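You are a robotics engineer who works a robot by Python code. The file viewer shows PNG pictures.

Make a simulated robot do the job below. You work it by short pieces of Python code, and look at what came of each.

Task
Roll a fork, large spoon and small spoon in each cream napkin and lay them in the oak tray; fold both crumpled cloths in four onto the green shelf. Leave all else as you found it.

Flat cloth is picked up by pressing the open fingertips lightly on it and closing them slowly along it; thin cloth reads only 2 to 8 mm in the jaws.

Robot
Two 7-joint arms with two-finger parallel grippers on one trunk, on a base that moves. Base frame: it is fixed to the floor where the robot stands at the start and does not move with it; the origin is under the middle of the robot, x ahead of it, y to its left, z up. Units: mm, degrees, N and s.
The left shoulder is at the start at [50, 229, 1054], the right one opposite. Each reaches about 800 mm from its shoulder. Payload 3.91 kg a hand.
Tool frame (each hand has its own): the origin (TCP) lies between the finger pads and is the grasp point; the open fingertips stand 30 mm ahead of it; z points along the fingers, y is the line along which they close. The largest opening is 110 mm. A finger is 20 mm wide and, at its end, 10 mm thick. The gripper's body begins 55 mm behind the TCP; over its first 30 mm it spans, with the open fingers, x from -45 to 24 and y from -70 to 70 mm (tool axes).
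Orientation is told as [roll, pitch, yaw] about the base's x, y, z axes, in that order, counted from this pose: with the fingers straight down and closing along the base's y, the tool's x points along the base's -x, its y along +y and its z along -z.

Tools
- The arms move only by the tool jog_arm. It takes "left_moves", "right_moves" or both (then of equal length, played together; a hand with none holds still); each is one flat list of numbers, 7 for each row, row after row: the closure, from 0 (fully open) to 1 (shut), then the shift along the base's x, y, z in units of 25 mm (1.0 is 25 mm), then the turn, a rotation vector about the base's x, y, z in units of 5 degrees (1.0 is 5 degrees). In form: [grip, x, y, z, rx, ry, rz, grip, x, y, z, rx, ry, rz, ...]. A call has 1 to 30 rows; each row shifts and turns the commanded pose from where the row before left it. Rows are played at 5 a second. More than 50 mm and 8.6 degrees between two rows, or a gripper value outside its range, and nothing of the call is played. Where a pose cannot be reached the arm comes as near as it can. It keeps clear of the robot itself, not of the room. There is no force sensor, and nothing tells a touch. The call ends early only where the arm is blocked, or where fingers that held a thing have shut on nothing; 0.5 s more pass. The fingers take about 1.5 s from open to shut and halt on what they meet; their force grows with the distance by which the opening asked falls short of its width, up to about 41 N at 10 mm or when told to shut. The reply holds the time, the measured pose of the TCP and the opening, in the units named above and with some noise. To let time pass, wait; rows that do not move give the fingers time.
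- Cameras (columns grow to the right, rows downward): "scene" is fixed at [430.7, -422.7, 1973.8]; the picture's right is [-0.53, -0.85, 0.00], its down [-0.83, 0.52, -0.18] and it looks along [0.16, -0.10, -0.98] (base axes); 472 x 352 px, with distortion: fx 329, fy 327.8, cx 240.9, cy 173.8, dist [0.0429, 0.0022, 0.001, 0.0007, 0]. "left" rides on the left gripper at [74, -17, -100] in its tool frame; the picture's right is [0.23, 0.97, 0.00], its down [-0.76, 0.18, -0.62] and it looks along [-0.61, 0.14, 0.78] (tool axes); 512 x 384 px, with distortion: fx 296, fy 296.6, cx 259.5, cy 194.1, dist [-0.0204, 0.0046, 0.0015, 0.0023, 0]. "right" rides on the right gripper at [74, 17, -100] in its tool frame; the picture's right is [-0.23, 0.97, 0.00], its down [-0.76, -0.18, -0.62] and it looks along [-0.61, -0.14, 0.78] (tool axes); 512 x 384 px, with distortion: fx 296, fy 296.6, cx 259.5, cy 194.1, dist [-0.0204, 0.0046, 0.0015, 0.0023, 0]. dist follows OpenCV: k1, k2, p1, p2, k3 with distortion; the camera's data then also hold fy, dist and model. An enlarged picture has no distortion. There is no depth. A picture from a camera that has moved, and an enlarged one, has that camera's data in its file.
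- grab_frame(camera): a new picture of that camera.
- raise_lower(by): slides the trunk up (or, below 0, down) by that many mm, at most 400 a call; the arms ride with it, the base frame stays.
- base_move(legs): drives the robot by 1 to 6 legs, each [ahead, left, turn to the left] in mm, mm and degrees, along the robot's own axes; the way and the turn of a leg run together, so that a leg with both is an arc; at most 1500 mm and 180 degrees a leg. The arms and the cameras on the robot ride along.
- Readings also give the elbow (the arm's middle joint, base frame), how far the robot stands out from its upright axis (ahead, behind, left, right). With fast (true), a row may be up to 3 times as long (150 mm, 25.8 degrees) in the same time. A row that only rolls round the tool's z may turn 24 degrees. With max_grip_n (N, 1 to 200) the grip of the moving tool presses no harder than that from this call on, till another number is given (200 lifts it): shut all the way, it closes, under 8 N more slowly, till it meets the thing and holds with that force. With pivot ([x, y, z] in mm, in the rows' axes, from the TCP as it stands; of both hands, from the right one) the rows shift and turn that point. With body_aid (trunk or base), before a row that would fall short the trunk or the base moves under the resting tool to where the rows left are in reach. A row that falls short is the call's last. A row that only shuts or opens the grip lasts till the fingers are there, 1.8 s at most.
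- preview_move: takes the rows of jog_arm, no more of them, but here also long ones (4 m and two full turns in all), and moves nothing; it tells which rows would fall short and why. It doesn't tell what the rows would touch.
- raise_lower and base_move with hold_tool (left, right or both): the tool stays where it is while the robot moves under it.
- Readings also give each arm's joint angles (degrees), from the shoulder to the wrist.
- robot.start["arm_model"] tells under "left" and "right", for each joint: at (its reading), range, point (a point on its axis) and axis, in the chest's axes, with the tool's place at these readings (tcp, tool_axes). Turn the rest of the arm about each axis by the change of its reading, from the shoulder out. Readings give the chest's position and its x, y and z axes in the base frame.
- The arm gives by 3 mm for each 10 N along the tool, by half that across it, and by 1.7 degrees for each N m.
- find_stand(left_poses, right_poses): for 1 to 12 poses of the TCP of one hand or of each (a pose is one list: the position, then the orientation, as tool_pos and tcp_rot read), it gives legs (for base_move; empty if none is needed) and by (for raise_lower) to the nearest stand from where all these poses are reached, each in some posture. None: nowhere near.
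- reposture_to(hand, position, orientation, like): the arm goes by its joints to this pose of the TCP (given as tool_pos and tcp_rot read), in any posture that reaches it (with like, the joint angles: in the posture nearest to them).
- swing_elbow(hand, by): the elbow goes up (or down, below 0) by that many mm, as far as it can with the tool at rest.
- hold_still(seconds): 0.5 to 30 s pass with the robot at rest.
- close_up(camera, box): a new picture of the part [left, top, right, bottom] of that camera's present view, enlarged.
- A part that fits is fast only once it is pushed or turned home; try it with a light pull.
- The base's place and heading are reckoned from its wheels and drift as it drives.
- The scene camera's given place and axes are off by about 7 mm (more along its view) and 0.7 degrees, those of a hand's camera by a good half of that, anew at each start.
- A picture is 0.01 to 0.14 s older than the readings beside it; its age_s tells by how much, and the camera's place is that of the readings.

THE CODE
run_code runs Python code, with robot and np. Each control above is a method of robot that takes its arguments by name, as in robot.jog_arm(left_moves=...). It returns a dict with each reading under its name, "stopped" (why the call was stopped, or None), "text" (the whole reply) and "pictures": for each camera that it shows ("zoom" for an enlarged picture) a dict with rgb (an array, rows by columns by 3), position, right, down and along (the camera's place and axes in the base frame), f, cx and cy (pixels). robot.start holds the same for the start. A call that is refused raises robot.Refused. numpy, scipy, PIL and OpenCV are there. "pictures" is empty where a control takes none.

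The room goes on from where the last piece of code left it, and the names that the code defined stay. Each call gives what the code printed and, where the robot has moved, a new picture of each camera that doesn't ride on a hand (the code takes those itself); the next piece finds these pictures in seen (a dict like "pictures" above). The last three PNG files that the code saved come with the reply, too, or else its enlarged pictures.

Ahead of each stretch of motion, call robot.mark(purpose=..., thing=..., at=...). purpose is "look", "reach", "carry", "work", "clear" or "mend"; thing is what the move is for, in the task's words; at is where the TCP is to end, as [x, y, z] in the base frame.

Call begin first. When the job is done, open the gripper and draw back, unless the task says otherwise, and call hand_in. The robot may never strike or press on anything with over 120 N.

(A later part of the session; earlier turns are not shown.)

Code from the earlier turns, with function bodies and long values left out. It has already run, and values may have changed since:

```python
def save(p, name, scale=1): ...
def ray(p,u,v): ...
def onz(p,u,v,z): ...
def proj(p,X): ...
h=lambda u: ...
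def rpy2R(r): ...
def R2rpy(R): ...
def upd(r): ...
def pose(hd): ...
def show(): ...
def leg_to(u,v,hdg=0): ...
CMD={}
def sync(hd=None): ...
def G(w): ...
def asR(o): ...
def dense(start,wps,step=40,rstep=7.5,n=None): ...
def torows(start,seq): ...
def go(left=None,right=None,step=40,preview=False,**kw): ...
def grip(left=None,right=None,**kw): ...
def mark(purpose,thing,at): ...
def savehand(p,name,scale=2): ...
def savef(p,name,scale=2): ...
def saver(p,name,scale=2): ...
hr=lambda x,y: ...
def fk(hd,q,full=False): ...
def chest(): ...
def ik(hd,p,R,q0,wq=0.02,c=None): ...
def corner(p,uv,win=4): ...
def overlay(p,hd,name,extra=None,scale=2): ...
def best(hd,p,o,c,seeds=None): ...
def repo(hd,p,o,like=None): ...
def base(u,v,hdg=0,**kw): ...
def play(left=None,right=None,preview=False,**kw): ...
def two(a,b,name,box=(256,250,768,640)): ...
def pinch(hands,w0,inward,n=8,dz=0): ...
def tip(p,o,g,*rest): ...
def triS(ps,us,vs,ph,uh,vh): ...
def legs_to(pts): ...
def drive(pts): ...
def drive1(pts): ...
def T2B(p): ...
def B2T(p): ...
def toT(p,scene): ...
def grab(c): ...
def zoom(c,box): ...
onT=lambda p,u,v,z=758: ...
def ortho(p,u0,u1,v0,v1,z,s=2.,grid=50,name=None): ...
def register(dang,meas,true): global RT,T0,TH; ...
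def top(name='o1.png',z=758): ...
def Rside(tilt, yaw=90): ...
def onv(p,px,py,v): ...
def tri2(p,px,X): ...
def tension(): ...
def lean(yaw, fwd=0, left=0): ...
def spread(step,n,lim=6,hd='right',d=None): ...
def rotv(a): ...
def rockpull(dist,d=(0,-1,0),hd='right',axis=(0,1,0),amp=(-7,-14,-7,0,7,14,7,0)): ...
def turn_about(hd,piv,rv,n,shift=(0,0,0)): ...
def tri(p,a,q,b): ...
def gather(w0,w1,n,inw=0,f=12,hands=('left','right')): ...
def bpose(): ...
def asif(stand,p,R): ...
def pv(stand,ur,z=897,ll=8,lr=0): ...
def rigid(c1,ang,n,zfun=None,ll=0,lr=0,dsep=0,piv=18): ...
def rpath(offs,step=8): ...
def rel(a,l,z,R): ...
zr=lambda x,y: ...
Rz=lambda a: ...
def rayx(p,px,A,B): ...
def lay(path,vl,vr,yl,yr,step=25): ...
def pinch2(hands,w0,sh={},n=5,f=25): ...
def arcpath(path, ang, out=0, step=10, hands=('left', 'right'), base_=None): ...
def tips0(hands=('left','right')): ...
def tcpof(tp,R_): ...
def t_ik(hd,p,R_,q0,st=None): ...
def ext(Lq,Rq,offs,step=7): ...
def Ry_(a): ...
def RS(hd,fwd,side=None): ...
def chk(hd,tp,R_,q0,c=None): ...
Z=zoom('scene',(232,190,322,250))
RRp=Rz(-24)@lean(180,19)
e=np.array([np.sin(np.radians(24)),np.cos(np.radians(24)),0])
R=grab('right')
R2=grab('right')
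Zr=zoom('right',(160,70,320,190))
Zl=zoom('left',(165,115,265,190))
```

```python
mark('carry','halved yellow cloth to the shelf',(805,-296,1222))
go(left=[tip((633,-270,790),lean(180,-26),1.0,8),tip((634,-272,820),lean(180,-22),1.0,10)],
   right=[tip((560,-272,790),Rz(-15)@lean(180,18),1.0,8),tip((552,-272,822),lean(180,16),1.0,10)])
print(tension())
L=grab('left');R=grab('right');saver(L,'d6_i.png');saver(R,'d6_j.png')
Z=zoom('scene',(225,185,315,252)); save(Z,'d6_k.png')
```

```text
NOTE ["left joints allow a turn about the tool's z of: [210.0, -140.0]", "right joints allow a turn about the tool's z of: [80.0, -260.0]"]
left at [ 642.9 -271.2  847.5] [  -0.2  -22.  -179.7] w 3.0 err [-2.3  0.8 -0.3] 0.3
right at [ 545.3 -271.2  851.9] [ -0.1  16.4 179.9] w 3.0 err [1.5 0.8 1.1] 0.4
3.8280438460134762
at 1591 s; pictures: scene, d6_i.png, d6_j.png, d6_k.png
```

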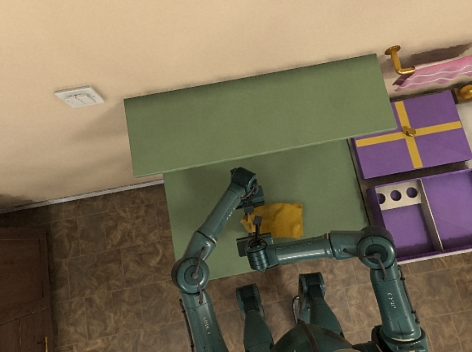

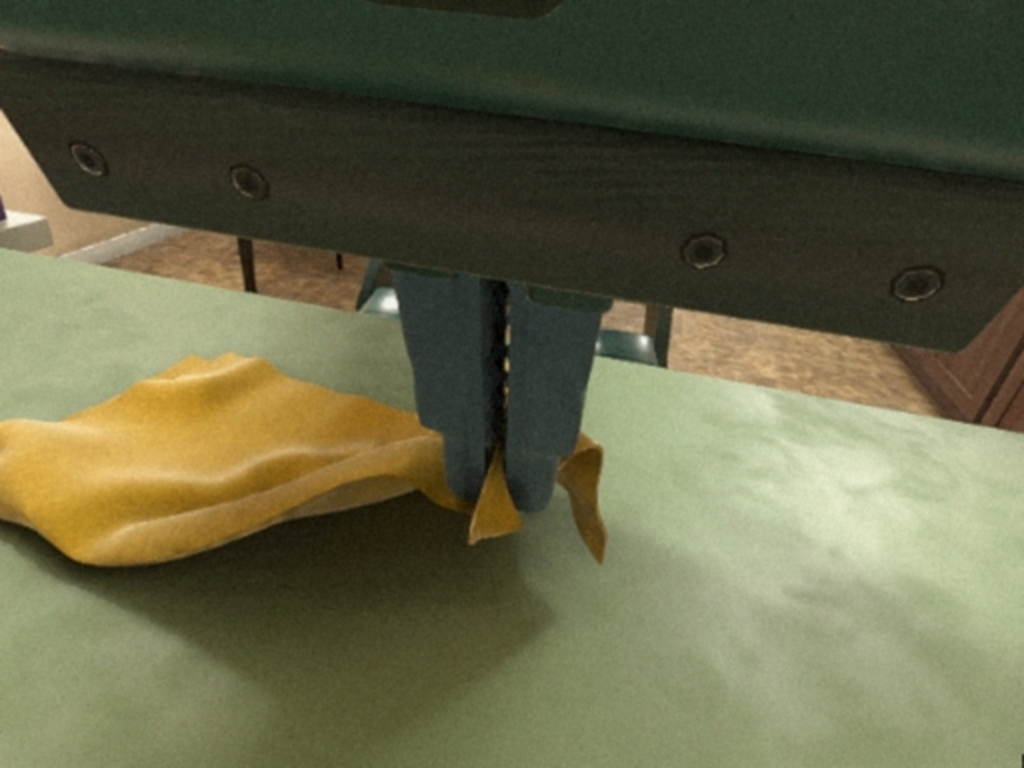

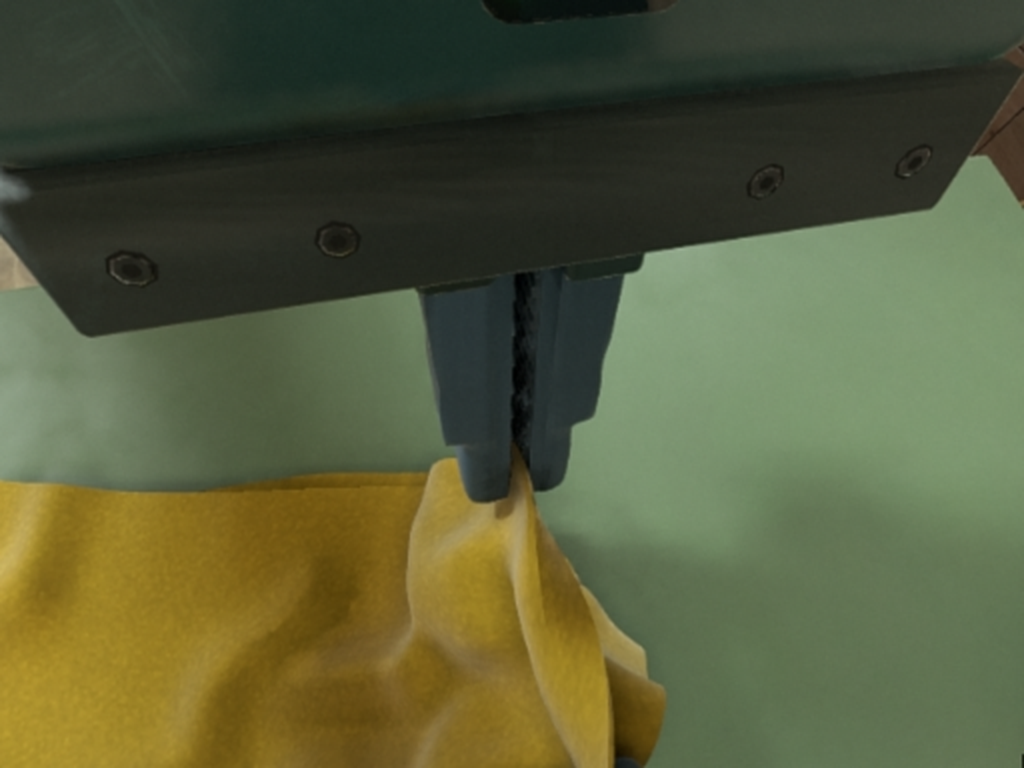

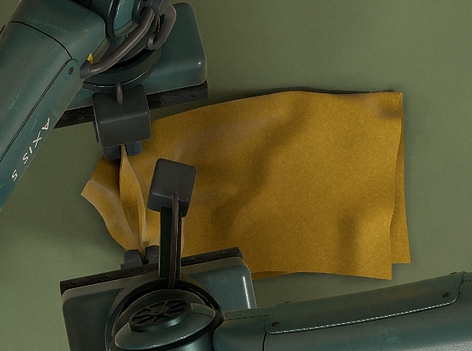

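```python
mark('mend','set yellow cloth down again',(552,-250,795))
def iron(hd,w,e,n=6,dz=0):
    # open to w with the finger on the -e side at rest
    p,R_,_=CMD[hd]; e=np.array(e,float)
    return [(p+e*(w/2)*(i+1)/n+np.array([0,0,dz*(i+1)/n]),R_,G(3+(w-3)*(i+1)/n)) for i in range(n)]
go(left=[tip((636,-262,790),lean(180,-22),1.0,10),tip((636,-256,768),lean(180,-22),1.0,8)],
   right=[tip((556,-262,792),lean(180,14),1.0,10),tip((556,-256,766.3),lean(180,12),1.0,8)])
play(right=iron('right',46,(0,1,0)))
go(right=[tip((548,-236,800),lean(180,12),G(46),15),tip((520,-400,820),lean(180,8),G(38),35)])
go(left=[tip((636,-256,766),lean(180,-4),1.0,10),tip((636,-256,761.5),lean(180,-2),1.0,5)])
play(left=iron('left',40,(0,1,0)))
go(left=[tip((625,-232,815),lean(180,0),G(38),20)])
L=grab('left');saver(L,'d6_l.png')
Z=zoom('scene',(215,175,335,265)); ortho(Z,480,700,-520,-160,763,2.8,grid=20,name='d6_m.png')
```

```text
NOTE ["left joints allow a turn about the tool's z of: [210.0, -140.0]", "right joints allow a turn about the tool's z of: [80.0, -260.0]"]
left at [ 645.7 -255.1  795.6] [  -0.2  -22.  -179.7] w 3.0 err [-1.5  0.9 -0.2] 0.3
right at [ 550.  -254.8  796.2] [ -0.3  12.2 179.9] w 3.0 err [0.2 1.2 0.6] 0.4
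NOTE ["right joints allow a turn about the tool's z of: [80.0, -260.0]"]
right at [ 549.4 -231.8  795.9] [   0.3   12.  -179.8] w 46.2 err [-0.3  1.2  0.3] 0.3
NOTE ["right joints allow a turn about the tool's z of: [80.0, -260.0]"]
right at [ 515.3 -399.4  849.5] [ -0.4   7.9 179.9] w 39.3 err [-0.5  0.6 -0.2] 0.4
NOTE ["left joints allow a turn about the tool's z of: [230.0, -130.0]"]
left at [ 636.2 -255.7  793. ] [  -0.1   -1.9 -179.9] w 3.0 err [-0.9  0.3  1.5] 0.1
NOTE ["left joints allow a turn about the tool's z of: [220.0, -130.0]"]
left at [ 636.3 -234.9  791.5] [   0.    -1.8 -179.9] w 40.3 err [-0.8  1.1  0. ] 0.2
NOTE ["left joints allow a turn about the tool's z of: [230.0, -120.0]"]
left at [ 624.3 -231.   844.5] [   0.1   -0.1 -179.9] w 37.3 err [-0.7  1.  -0.5] 0.2
at 1601 s; pictures: scene, d6_l.png, d6_m.png
```

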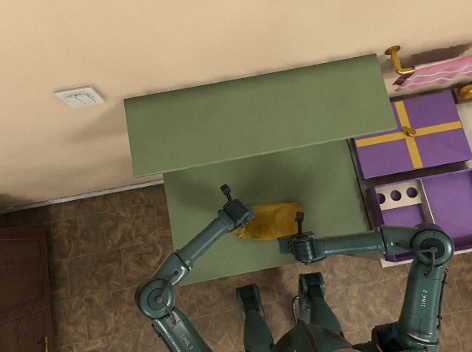

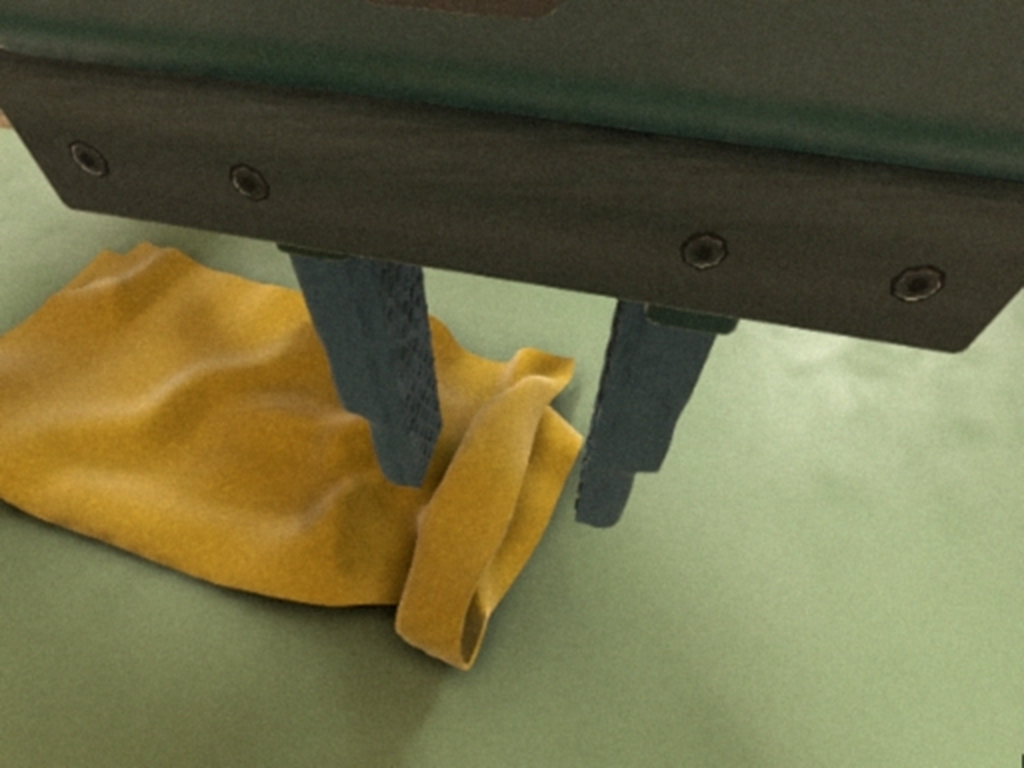

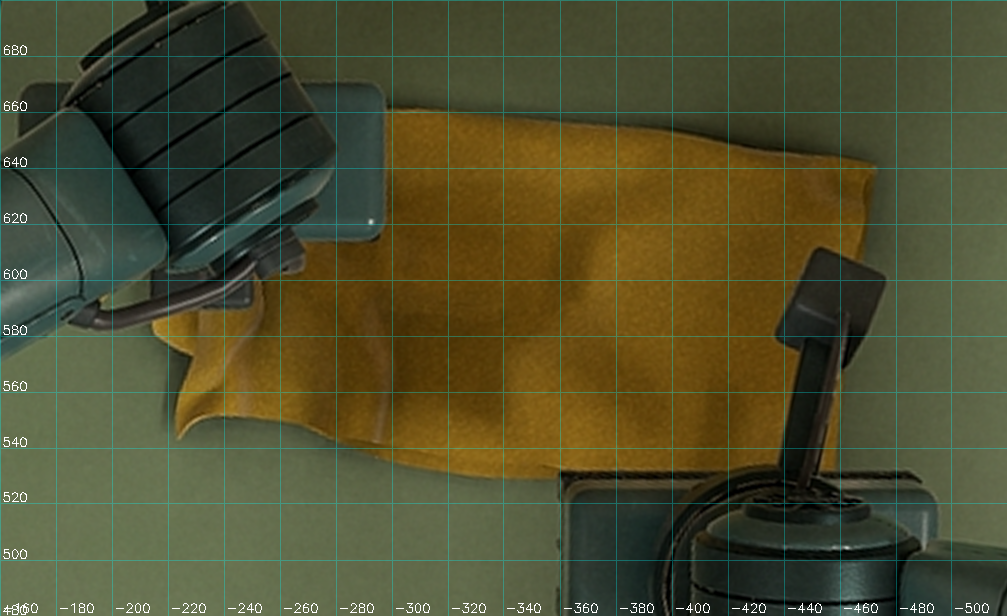

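```python
go(left=[tip((566,-240,805),lean(180,3),G(36),25)],right=[tip((534,-424,805),lean(176,3),G(36),25)])
L=grab('left');R=grab('right');saver(L,'d6_n.png')
ortho(L,510,640,-310,-190,763,6,grid=10,name='d6_o.png')
ortho(R,480,610,-490,-370,762,6,grid=10,name='d6_p.png')
```

```text
NOTE ["left joints allow a turn about the tool's z of: [240.0, -110.0]", "right joints allow a turn about the tool's z of: [90.0, -250.0]"]
left at [ 563.4 -239.5  835. ] [   0.1    3.2 -179.8] w 37.3 err [-1.   0.5  0. ] 0.3
right at [ 532.1 -422.9  834.7] [ -0.2   2.7 175.8] w 36.3 err [-0.3  1.1 -0.3] 0.3
at 1602 s; pictures: scene, d6_n.png, d6_o.png, d6_p.png
```

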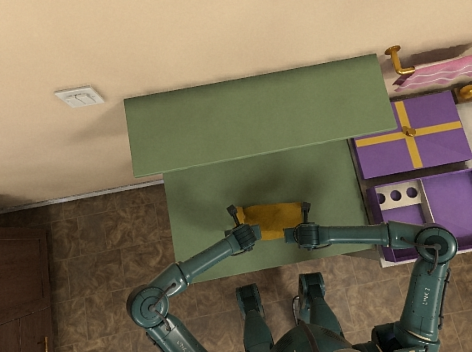

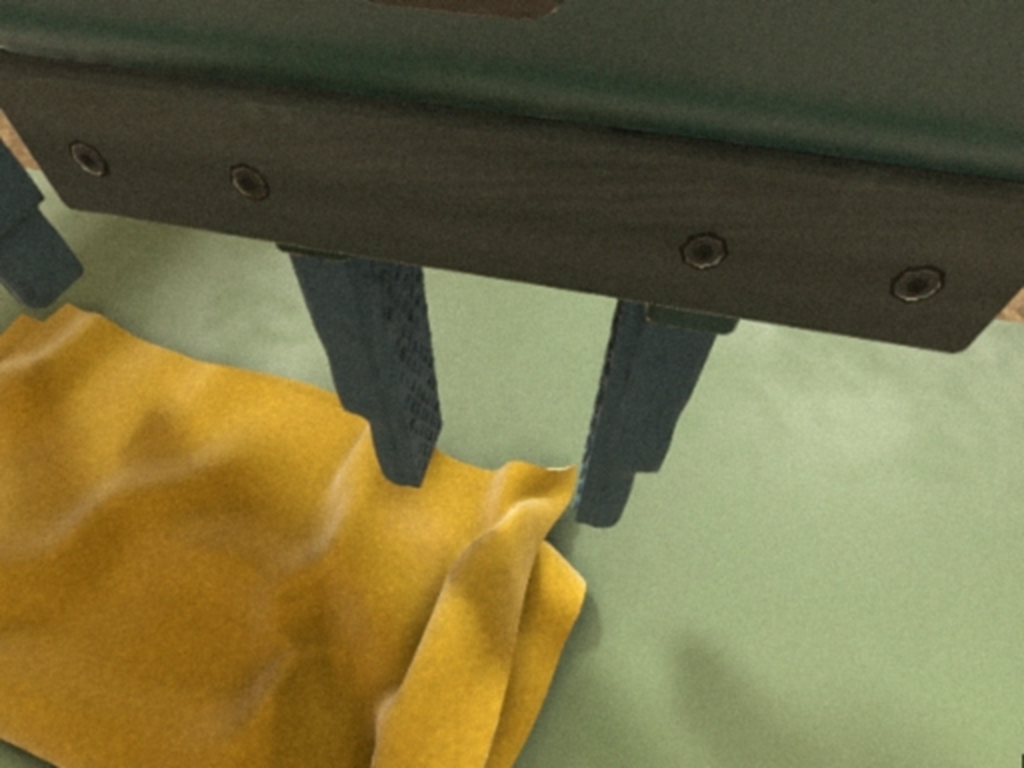

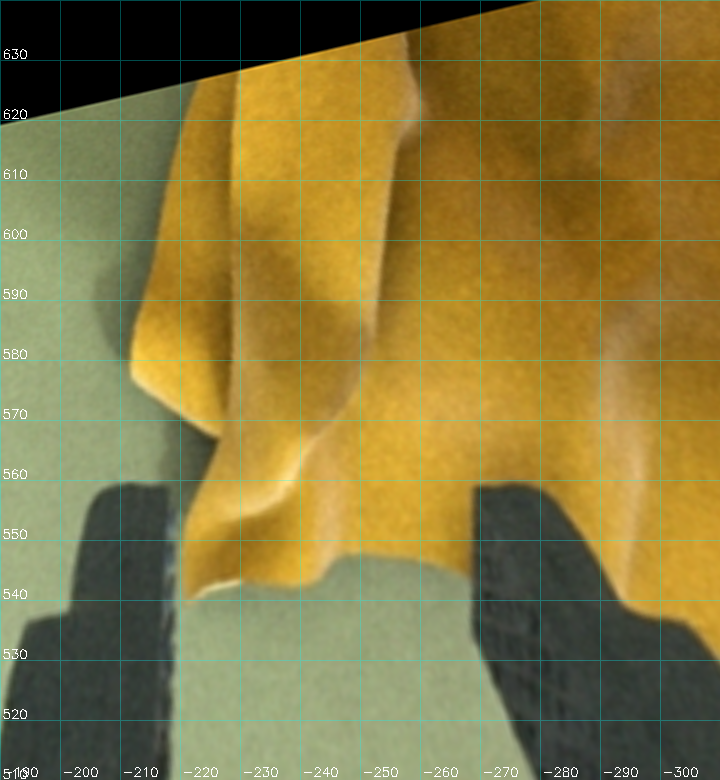

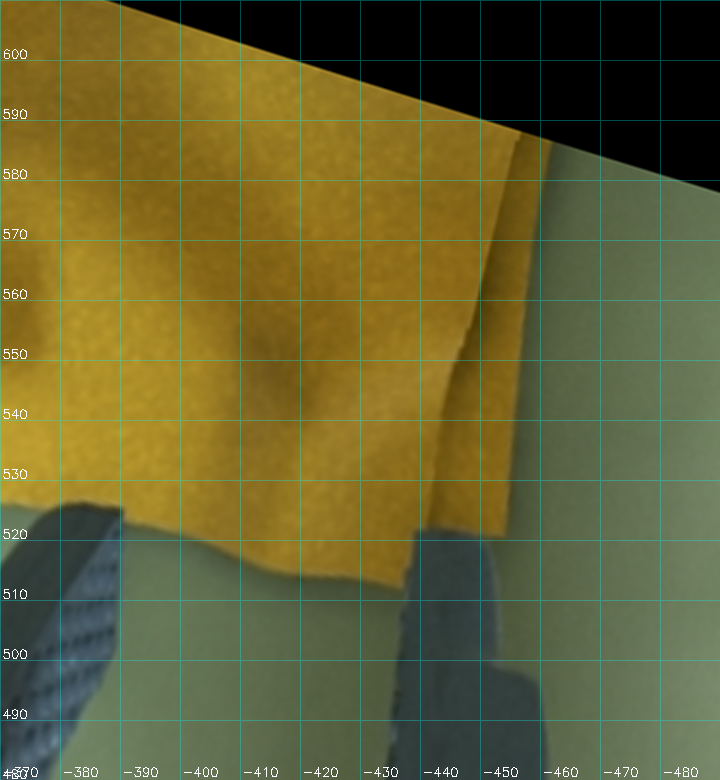

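```python
mark('mend','upper corners of yellow cloth',(556,-238,789))
Rl=lean(180,0);Rr=lean(169,0)
go(left=[tip((556,-238,778),Rl,G(36),15),tip((556,-238,758.6),Rl,G(36),7)],
   right=[tip((529,-418,780),Rr,G(33),15),tip((529,-418,762.8),Rr,G(33),7)])
pinch2(['left','right'],{'left':36,'right':33},{},n=7)
L=grab('left');R=grab('right');two(L,R,'d6_q.png')
go(left=[tip((548,-240,800),Rl,1.0,12)],right=[tip((526,-420,803),lean(174,0),1.0,12)])
L=grab('left');R=grab('right');saver(L,'d6_r.png');saver(R,'d6_s.png')
```

```text
NOTE ["left joints allow a turn about the tool's z of: [240.0, -110.0]", "right joints allow a turn about the tool's z of: [80.0, -260.0]"]
left at [ 555.2 -237.1  790.7] [   0.1    0.  -179.9] w 37.3 err [-0.8  0.9  2.1] 0.1
right at [ 528.7 -416.6  793.7] [ -0.1  -0.2 169.2] w 33.3 err [-0.3  1.4  0.9] 0.3
NOTE ["left joints allow a turn about the tool's z of: [240.0, -110.0]", "right joints allow a turn about the tool's z of: [80.0, -260.0]"]
left at [ 554.9 -238.4  790.9] [  0.1   0.1 179.8] w 8.9 err [-1.1 -0.4  2.3] 0.3
right at [ 528.5 -416.2  793.6] [ -0.3  -0.2 168.8] w 2.6 err [-0.5  1.8  0.8] 0.4
NOTE ["left joints allow a turn about the tool's z of: [240.0, -110.0]", "right joints allow a turn about the tool's z of: [100.0, -260.0]"]
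left at [ 546.3 -239.2  830. ] [ -0.1  -0.1 179.9] w 8.9 err [-1.7  0.8 -0. ] 0.2
right at [ 526.2 -418.5  833. ] [  0.2  -0.2 173.8] w 2.3 err [ 0.2  1.5 -0. ] 0.4
at 1609 s; pictures: scene, d6_q.png, d6_r.png, d6_s.png
```

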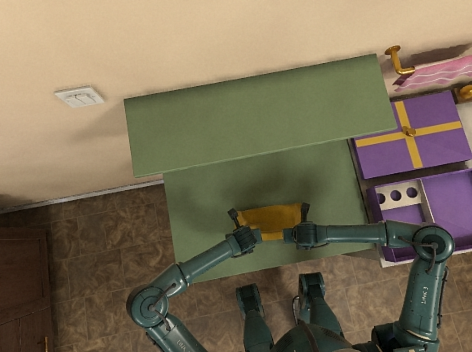

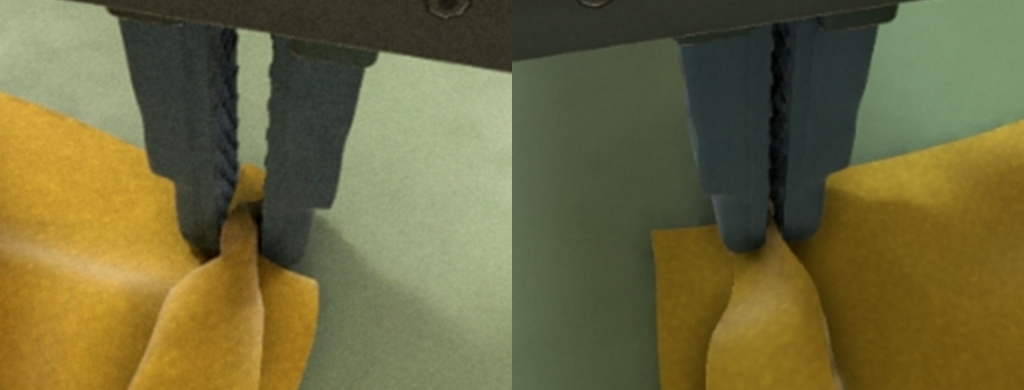

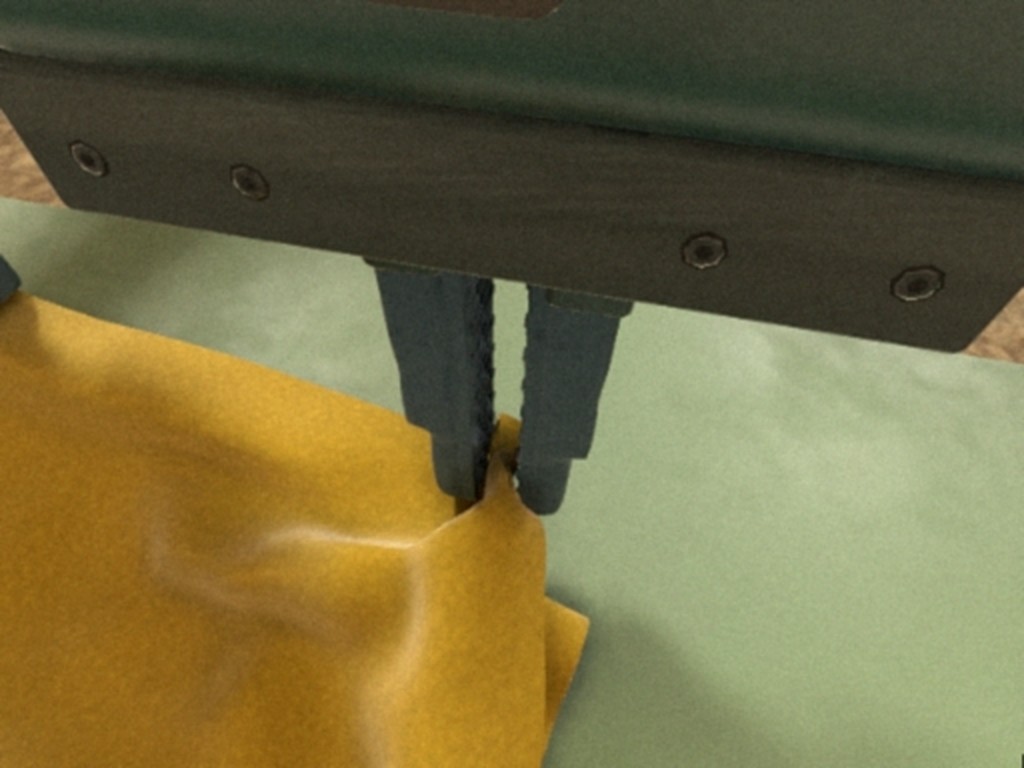

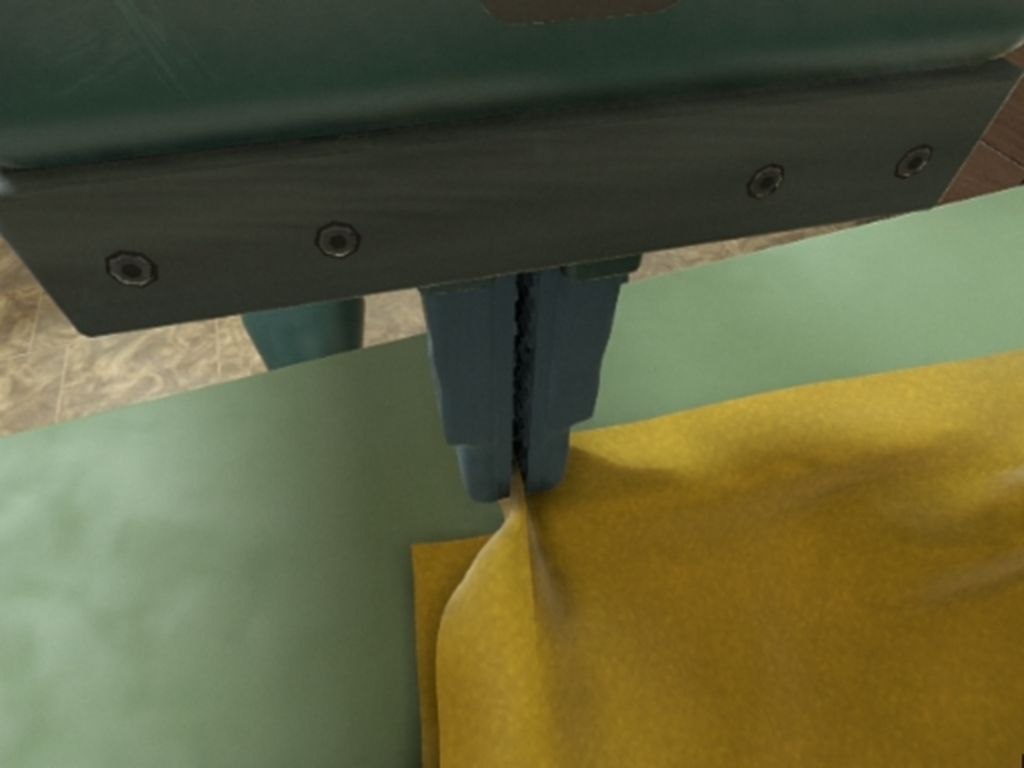

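```python
mark('work','lay yellow cloth flat and fold it in half',(520,-240,795))
vl,vr=-240,-421
lay([(535,880,0),(505,965,2),(465,1012,2),(418,1014,1),(410,975,0),(420,940,0)],vl,vr,182,178,step=25)
print(tension())
L=grab('left');R=grab('right');two(L,R,'d6_t.png')
lay([(520,890,3),(610,845,8),(690,805,12)],vl,vr,182,178,step=18)
print(tension())
Z=zoom('scene',(210,165,340,275))
ortho(Z,440,760,-530,-160,762,2.5,grid=20,name='d6_u.png')
```

```text
NOTE ["left joints allow a turn about the tool's z of: [270.0, -120.0]", "right joints allow a turn about the tool's z of: [130.0, -270.0]"]
left at [ 418.3 -239.3  969.7] [  -0.1    0.2 -177.9] w 8.9 err [-1.7  0.7 -0.3] 0.2
right at [ 419.9 -419.6  970. ] [  0.3  -0.2 177.8] w 2.3 err [-0.1  1.4  0. ] 0.4
0.6887591330446412
NOTE ["left joints allow a turn about the tool's z of: [230.0, -120.0]", "right joints allow a turn about the tool's z of: [110.0, -230.0]"]
left at [ 683.  -239.3  835. ] [   0.3   11.9 -178. ] w 8.9 err [-0.8  0.7  0.7] 0.2
right at [ 683.5 -419.7  834.6] [ -0.4  11.9 177.8] w 2.3 err [-0.2  1.3  0.3] 0.2
0.5846209473159831
at 1617 s; pictures: scene, d6_t.png, d6_u.png
```

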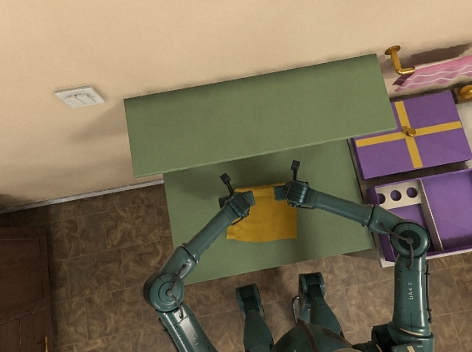

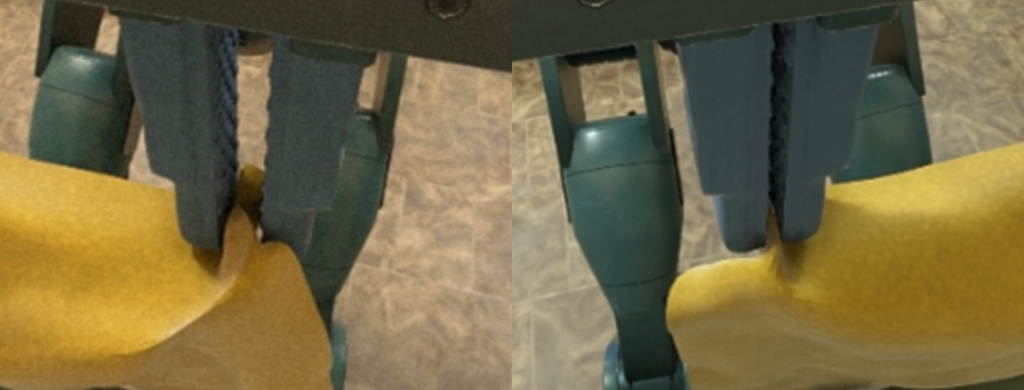

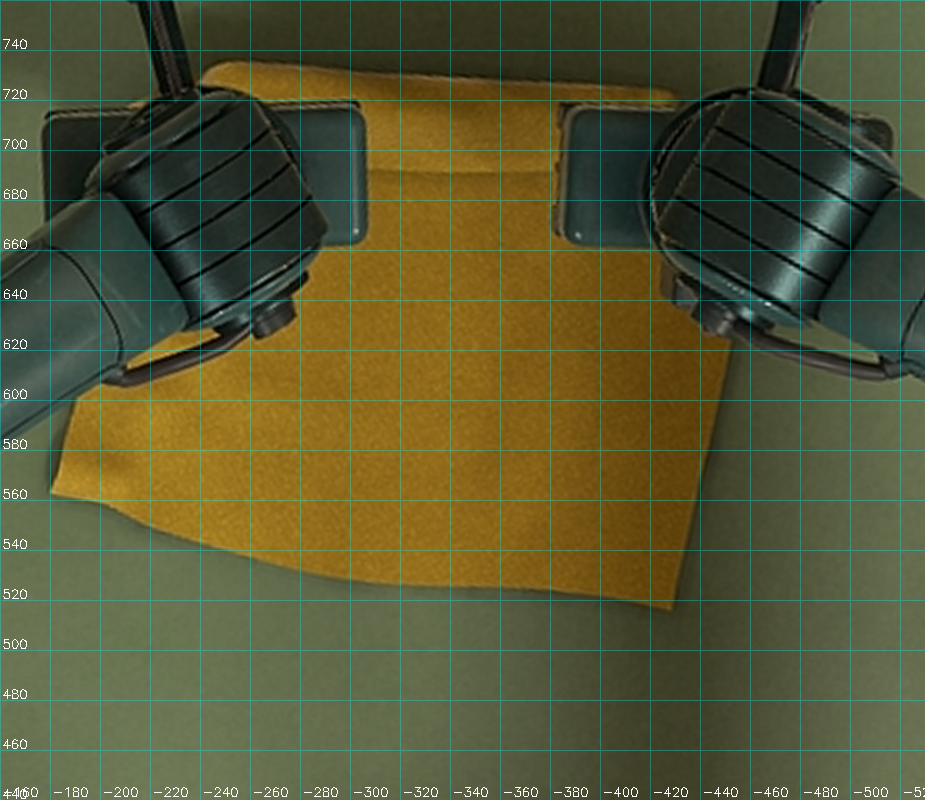

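```python
go(left=[tip((680,-236,842),lean(179,10),1.0,14),tip((642,-228,856),lean(175,8),1.0,14),tip((603,-220,838),lean(171,5),1.0,14),tip((582,-216,803),lean(169,2),1.0,14)],
   right=[tip((668,-417,843),lean(175,10),1.0,14),tip((622,-408,859),lean(172,8),1.0,14),tip((574,-398,841),lean(170,5),1.0,14),tip((546,-393,805),lean(169,2),1.0,14)])
L=grab('left');R=grab('right');saver(L,'d6_v.png');saver(R,'d6_w.png')
Z=zoom('scene',(210,165,340,275))
ortho(Z,440,760,-530,-160,762,2.5,grid=20,name='d6_x.png')
```

```text
NOTE ["left joints allow a turn about the tool's z of: [220.0, -120.0]", "right joints allow a turn about the tool's z of: [100.0, -260.0]"]
left at [ 579.9 -214.7  833.3] [ -0.2   2.1 169.3] w 8.6 err [-1.1  1.3  0.3] 0.4
right at [ 544.5 -391.4  834.5] [ -0.4   1.7 169. ] w 2.3 err [-0.5  1.6 -0.5] 0.3
at 1620 s; pictures: scene, d6_v.png, d6_w.png, d6_x.png
```

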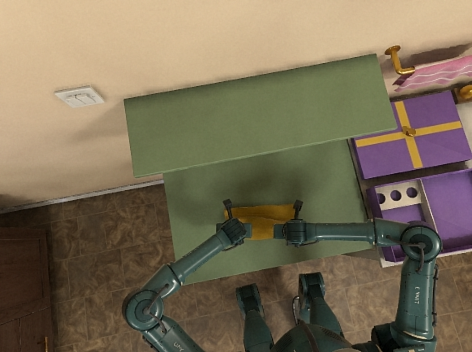

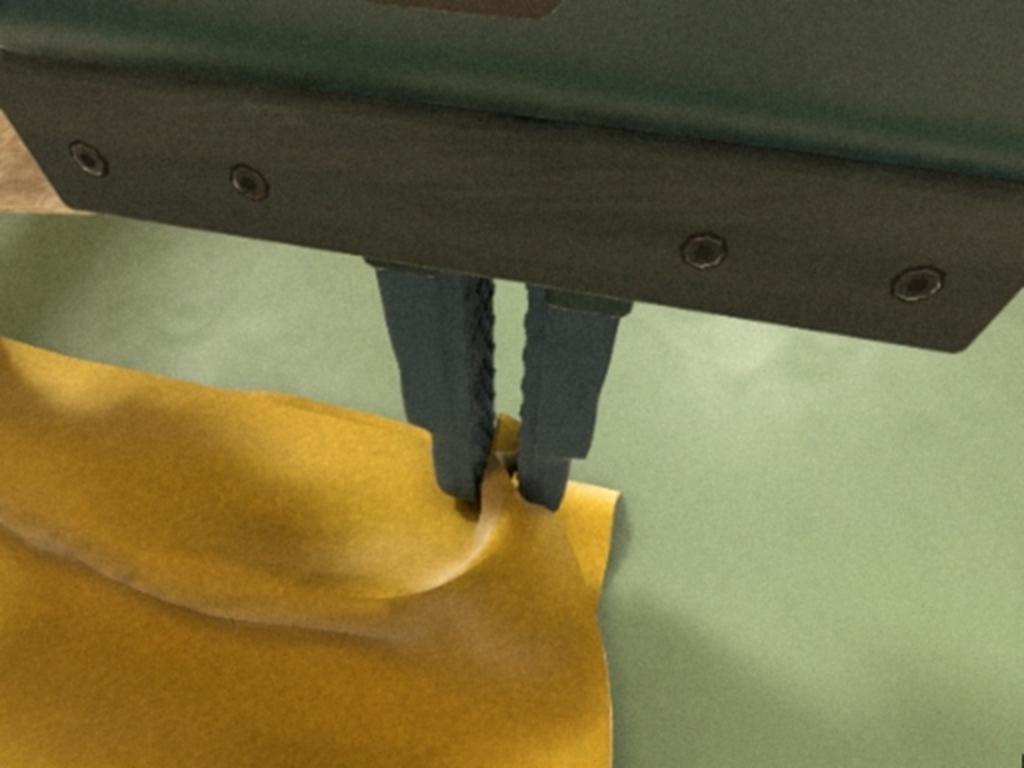

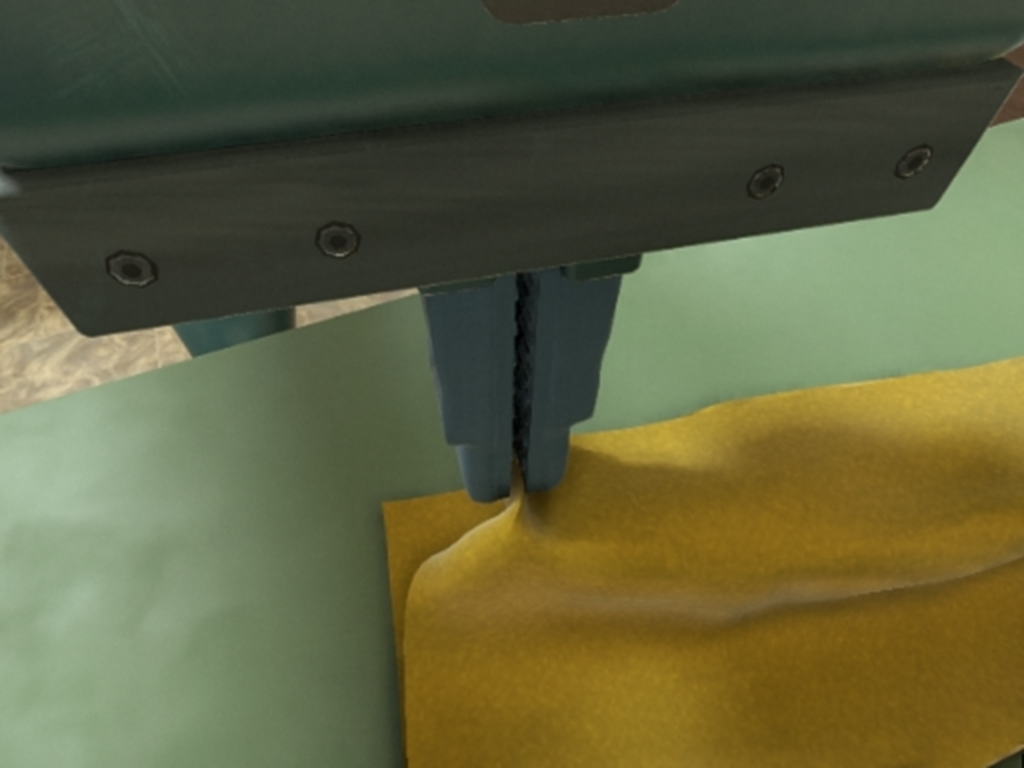

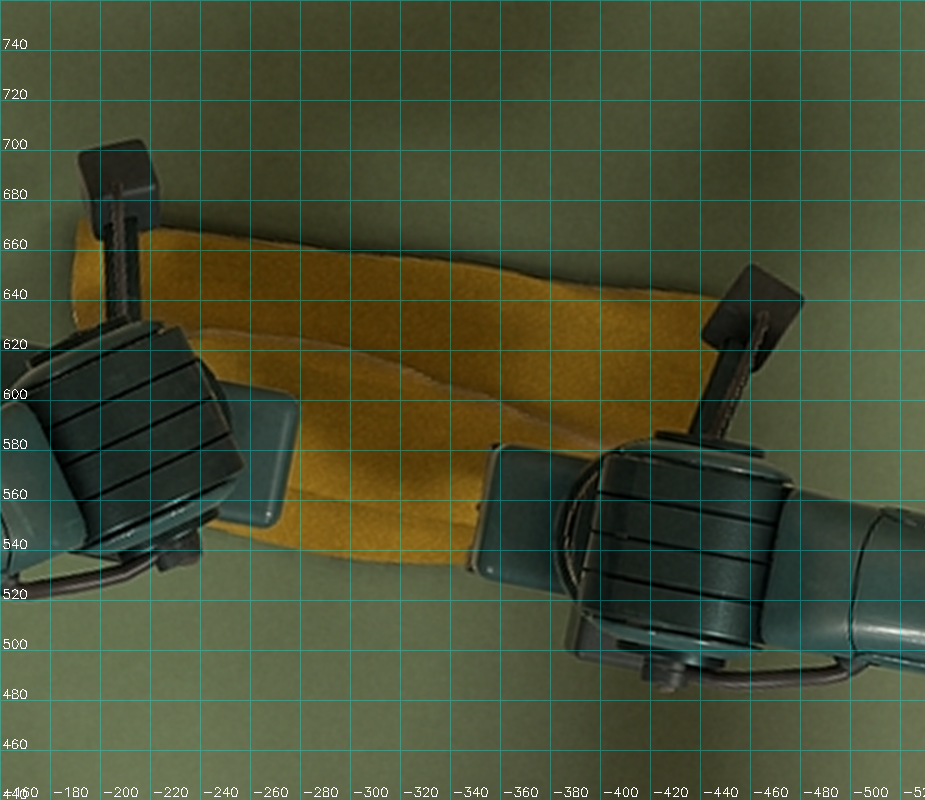

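```python
cl=onT(L,*hr(620,492),763);cr=onT(R,*hr(383,502),760);print(cl,cr,np.linalg.norm(cl-cr))
print(onT(L,*hr(290,393),760),onT(L,*hr(575,482),760),onT(R,*hr(740,400),760))
```

```text
[ 568.5 -177.2  763. ] [ 520.2 -422.3  760. ] 249.90460133067344
[ 532.5 -293.7  760. ] [ 564.1 -191.1  760. ] [ 534.  -290.9  760. ]
at 1620 s; pictures: none, as the robot has not moved
```

```python
e=np.array([0.193,0.981,0]);Rv=lean(169,0)
go(left=[tip((570,-213,782),Rv,1.0,10),tip((572,-213.5,761),Rv,1.0,6)],
   right=[tip((532,-388,784),Rv,1.0,10),tip((535,-387.5,763.3),Rv,1.0,6)])
play(left=iron('left',44,e),right=iron('right',42,-e))
L=grab('left');R=grab('right');two(L,R,'d6_y.png')
mark('clear','yellow cloth folded in half',(575,-192,850))
pl=CMD['left'][0];pr=CMD['right'][0]
go(left=[(pl+[0,0,50],Rv,G(44),20)],right=[(pr+[0,0,50],Rv,G(42),20)])
L=grab('left');R=grab('right');saver(L,'d6_z.png');saver(R,'d7_a.png')
Z=zoom('scene',(210,165,340,275))
ortho(Z,440,760,-530,-160,762,2.5,grid=20,name='d7_b.png')
```

```text
NOTE ["left joints allow a turn about the tool's z of: [220.0, -120.0]", "right joints allow a turn about the tool's z of: [80.0, -260.0]"]
left at [ 570.7 -212.1  791.9] [ -0.2   0.3 169.2] w 8.6 err [-1.3  1.4  0.9] 0.4
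right at [ 534.4 -385.8  794.1] [  0.1  -0.2 169. ] w 2.3 err [-0.6  1.7  0.8] 0.2
NOTE ["left joints allow a turn about the tool's z of: [220.0, -120.0]", "right joints allow a turn about the tool's z of: [80.0, -260.0]"]
left at [ 574.9 -190.7  791.6] [  0.    0.3 169.2] w 43.9 err [-1.4  1.2  0.6] 0.3
right at [ 530.2 -406.1  793.8] [  0.   -0.1 169. ] w 41.9 err [-0.7  2.   0.5] 0.1
NOTE ["left joints allow a turn about the tool's z of: [220.0, -130.0]", "right joints allow a turn about the tool's z of: [100.0, -260.0]"]
left at [ 575.3 -190.8  841.9] [  0.    0.3 169.2] w 43.9 err [-1.   1.1  0.9] 0.3
right at [ 530.7 -406.4  843.2] [  0.1  -0.1 169. ] w 41.9 err [-0.3  1.7 -0.1] 0.2
at 1625 s; pictures: scene, d6_z.png, d7_a.png, d7_b.png
```

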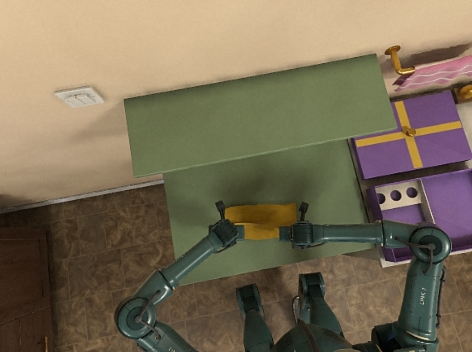

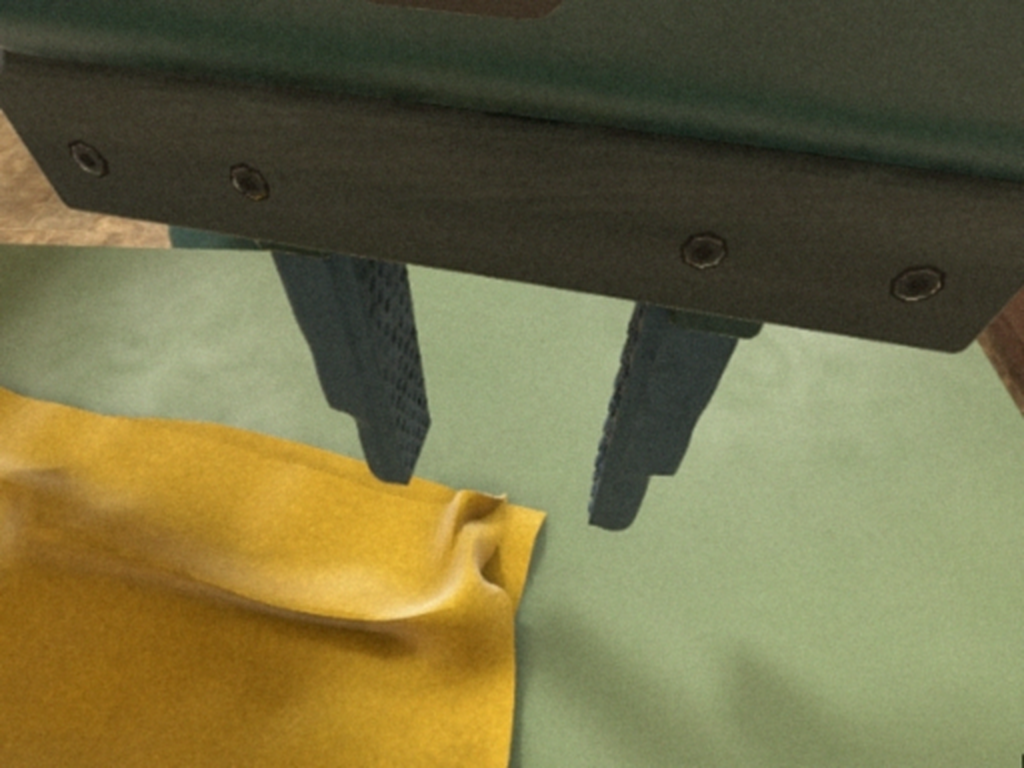

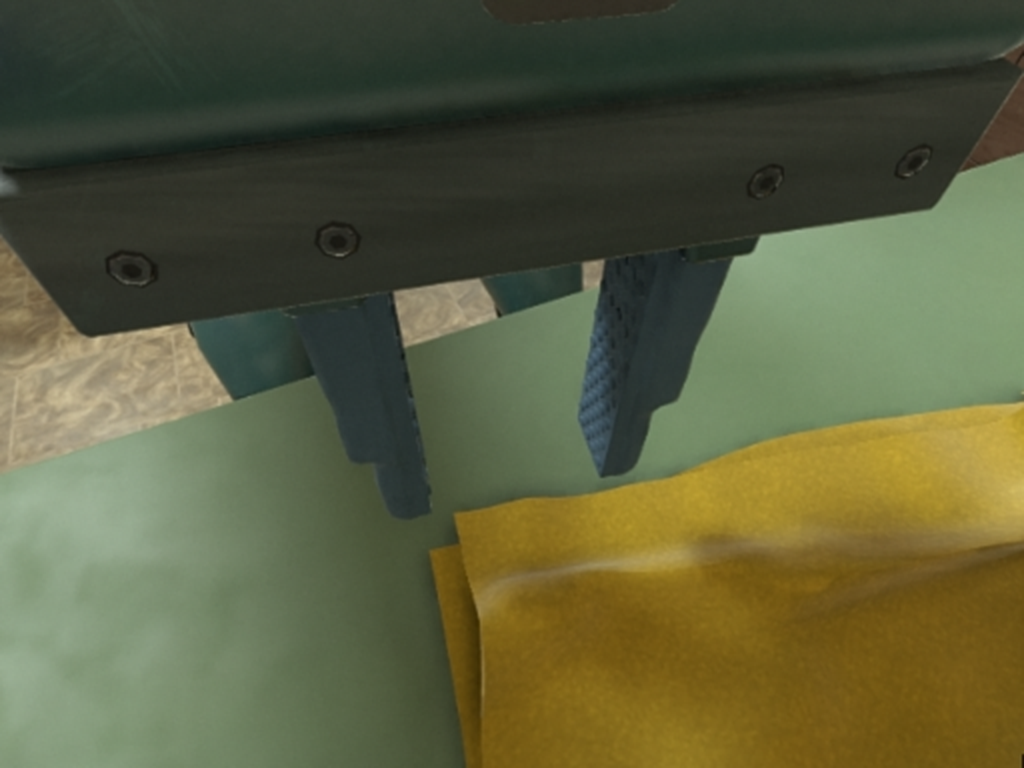

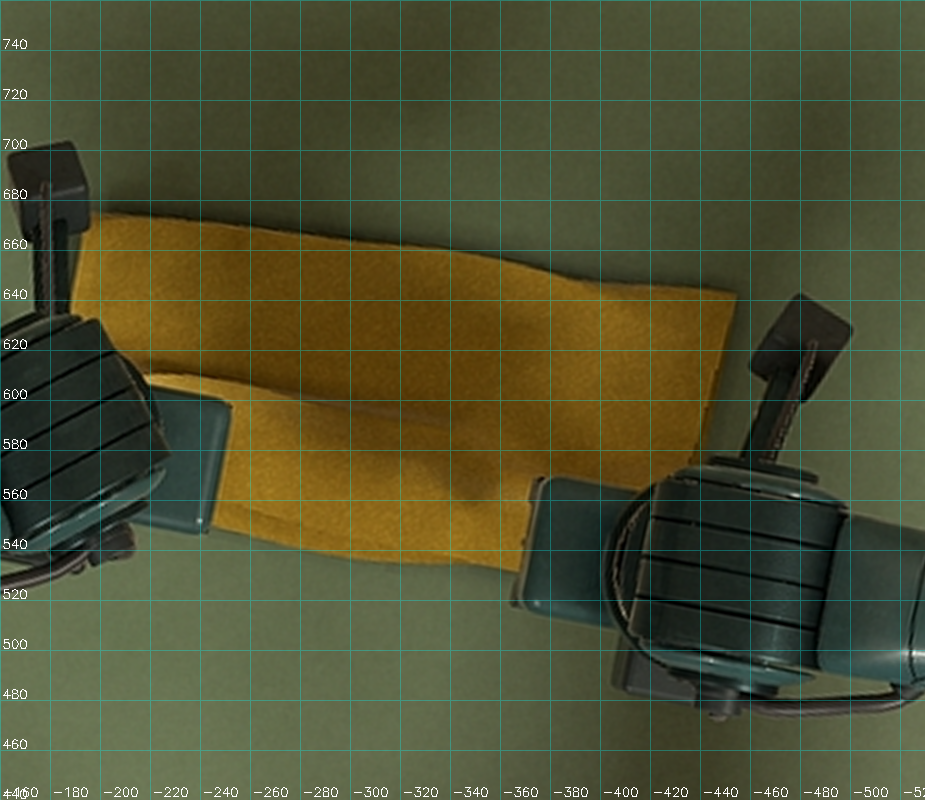

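```python
mark('work','smooth yellow cloth',(620,-243,791))
d=np.array([0.981,-0.193,0]);Rs=lean(259,0)
go(left=[tip((576,-222,805),lean(215,0),G(15),25),tip((575,-233,785),Rs,G(3),20),tip((575,-233,761),Rs,G(3),7)])
play(left=iron('left',96,d,n=12))
pl=CMD['left'][0]
go(left=[(pl+[0,0,45],Rs,G(96),20)])
L=grab('left');saver(L,'d7_c.png')
Z=zoom('scene',(210,165,340,275))
ortho(Z,440,760,-530,-160,762,2.5,grid=20,name='d7_d.png')
```

```text
NOTE ["left joints allow a turn about the tool's z of: [310.0, -30.0]"]
left at [ 573.5 -232.2  791.8] [   0.1    0.1 -101. ] w 2.6 err [-1.5  0.8  0.8] 0.2
NOTE ["left joints allow a turn about the tool's z of: [310.0, -40.0]"]
left at [ 620.8 -241.1  791.6] [   0.     0.1 -101. ] w 96.4 err [-1.3  1.1  0.6] 0.1
NOTE ["left joints allow a turn about the tool's z of: [310.0, -40.0]"]
left at [ 620.5 -241.3  836.1] [   0.     0.  -100.9] w 96.4 err [-1.6  1.   0.1] 0.0
at 1633 s; pictures: scene, d7_c.png, d7_d.png
```

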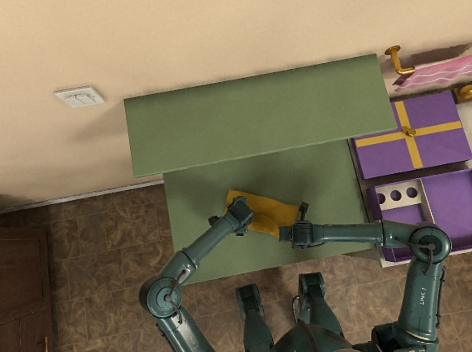

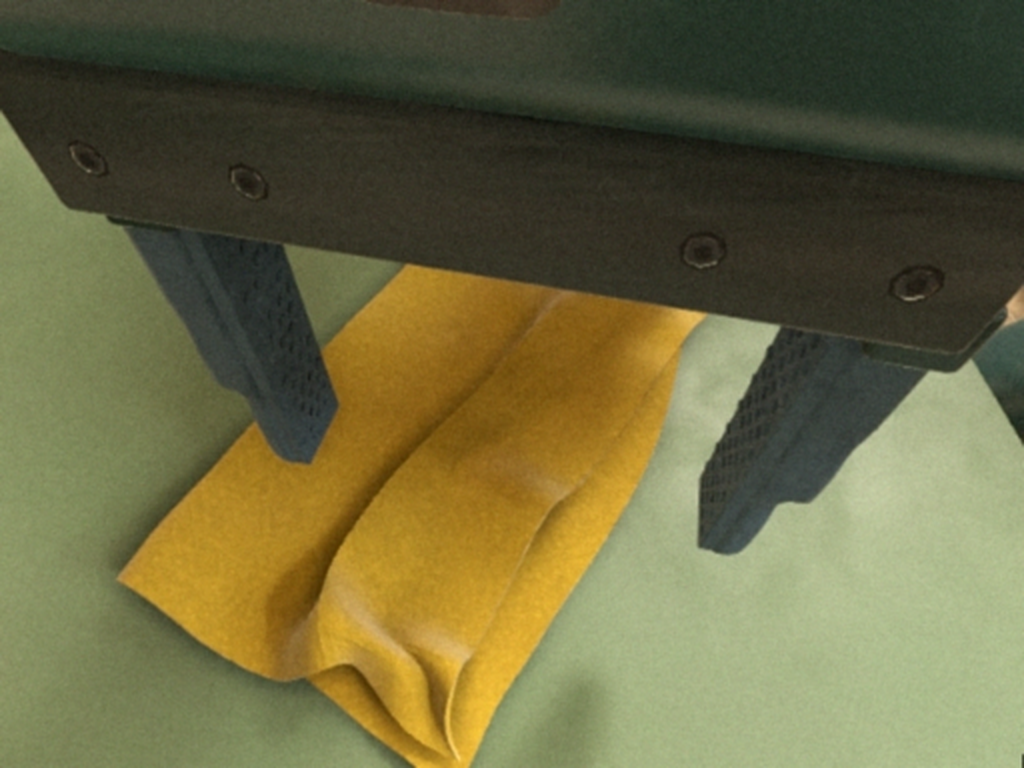

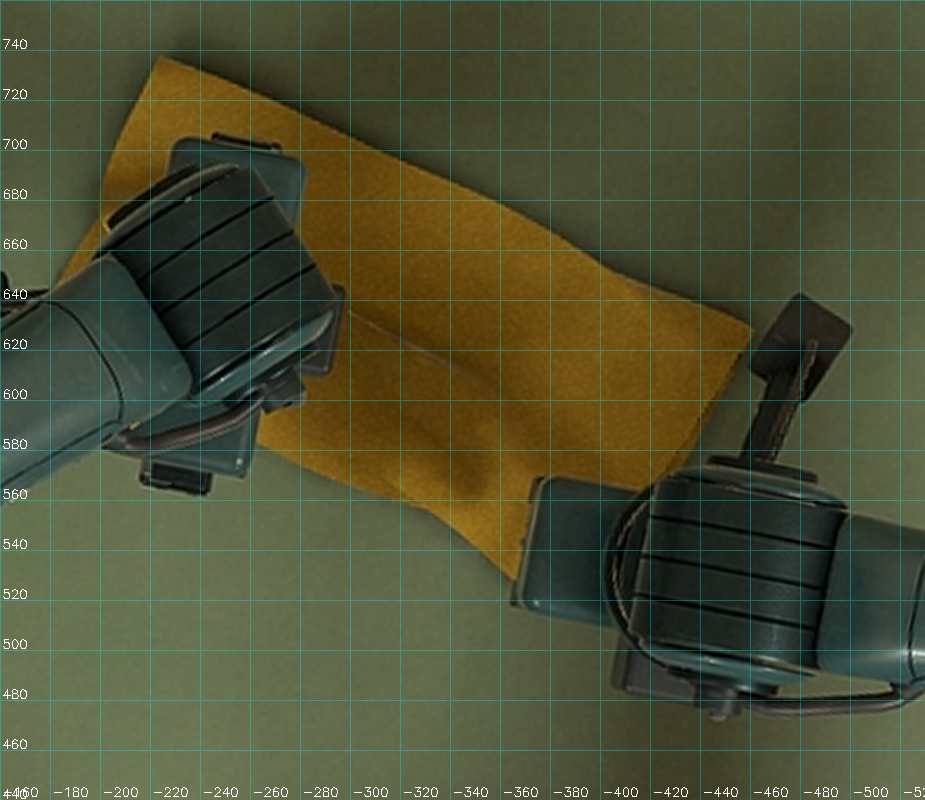

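```python
L0=L
go(left=[tip((640,-235,812),lean(205,0),G(60),30),tip((640,-232,815),lean(156,0),G(40),30)],right=[tip((490,-440,830),lean(165,4),G(40),20)])
L=grab('left');R=grab('right');saver(L,'d7_e.png');saver(R,'d7_f.png')
ortho(L,560,760,-340,-140,765,4.5,grid=10,name='d7_g.png')
```

```text
NOTE ["left joints allow a turn about the tool's z of: [200.0, -150.0]", "right joints allow a turn about the tool's z of: [70.0, -270.0]"]
left at [ 639.1 -231.4  845.2] [  0.   0. 156.] w 40.3 err [-0.9  0.6  0.2] 0.0
right at [ 487.8 -438.6  860.2] [ -1.1   3.6 164.8] w 41.9 err [-0.2  1.4  0.3] 0.3
at 1636 s; pictures: scene, d7_e.png, d7_f.png, d7_g.png
```

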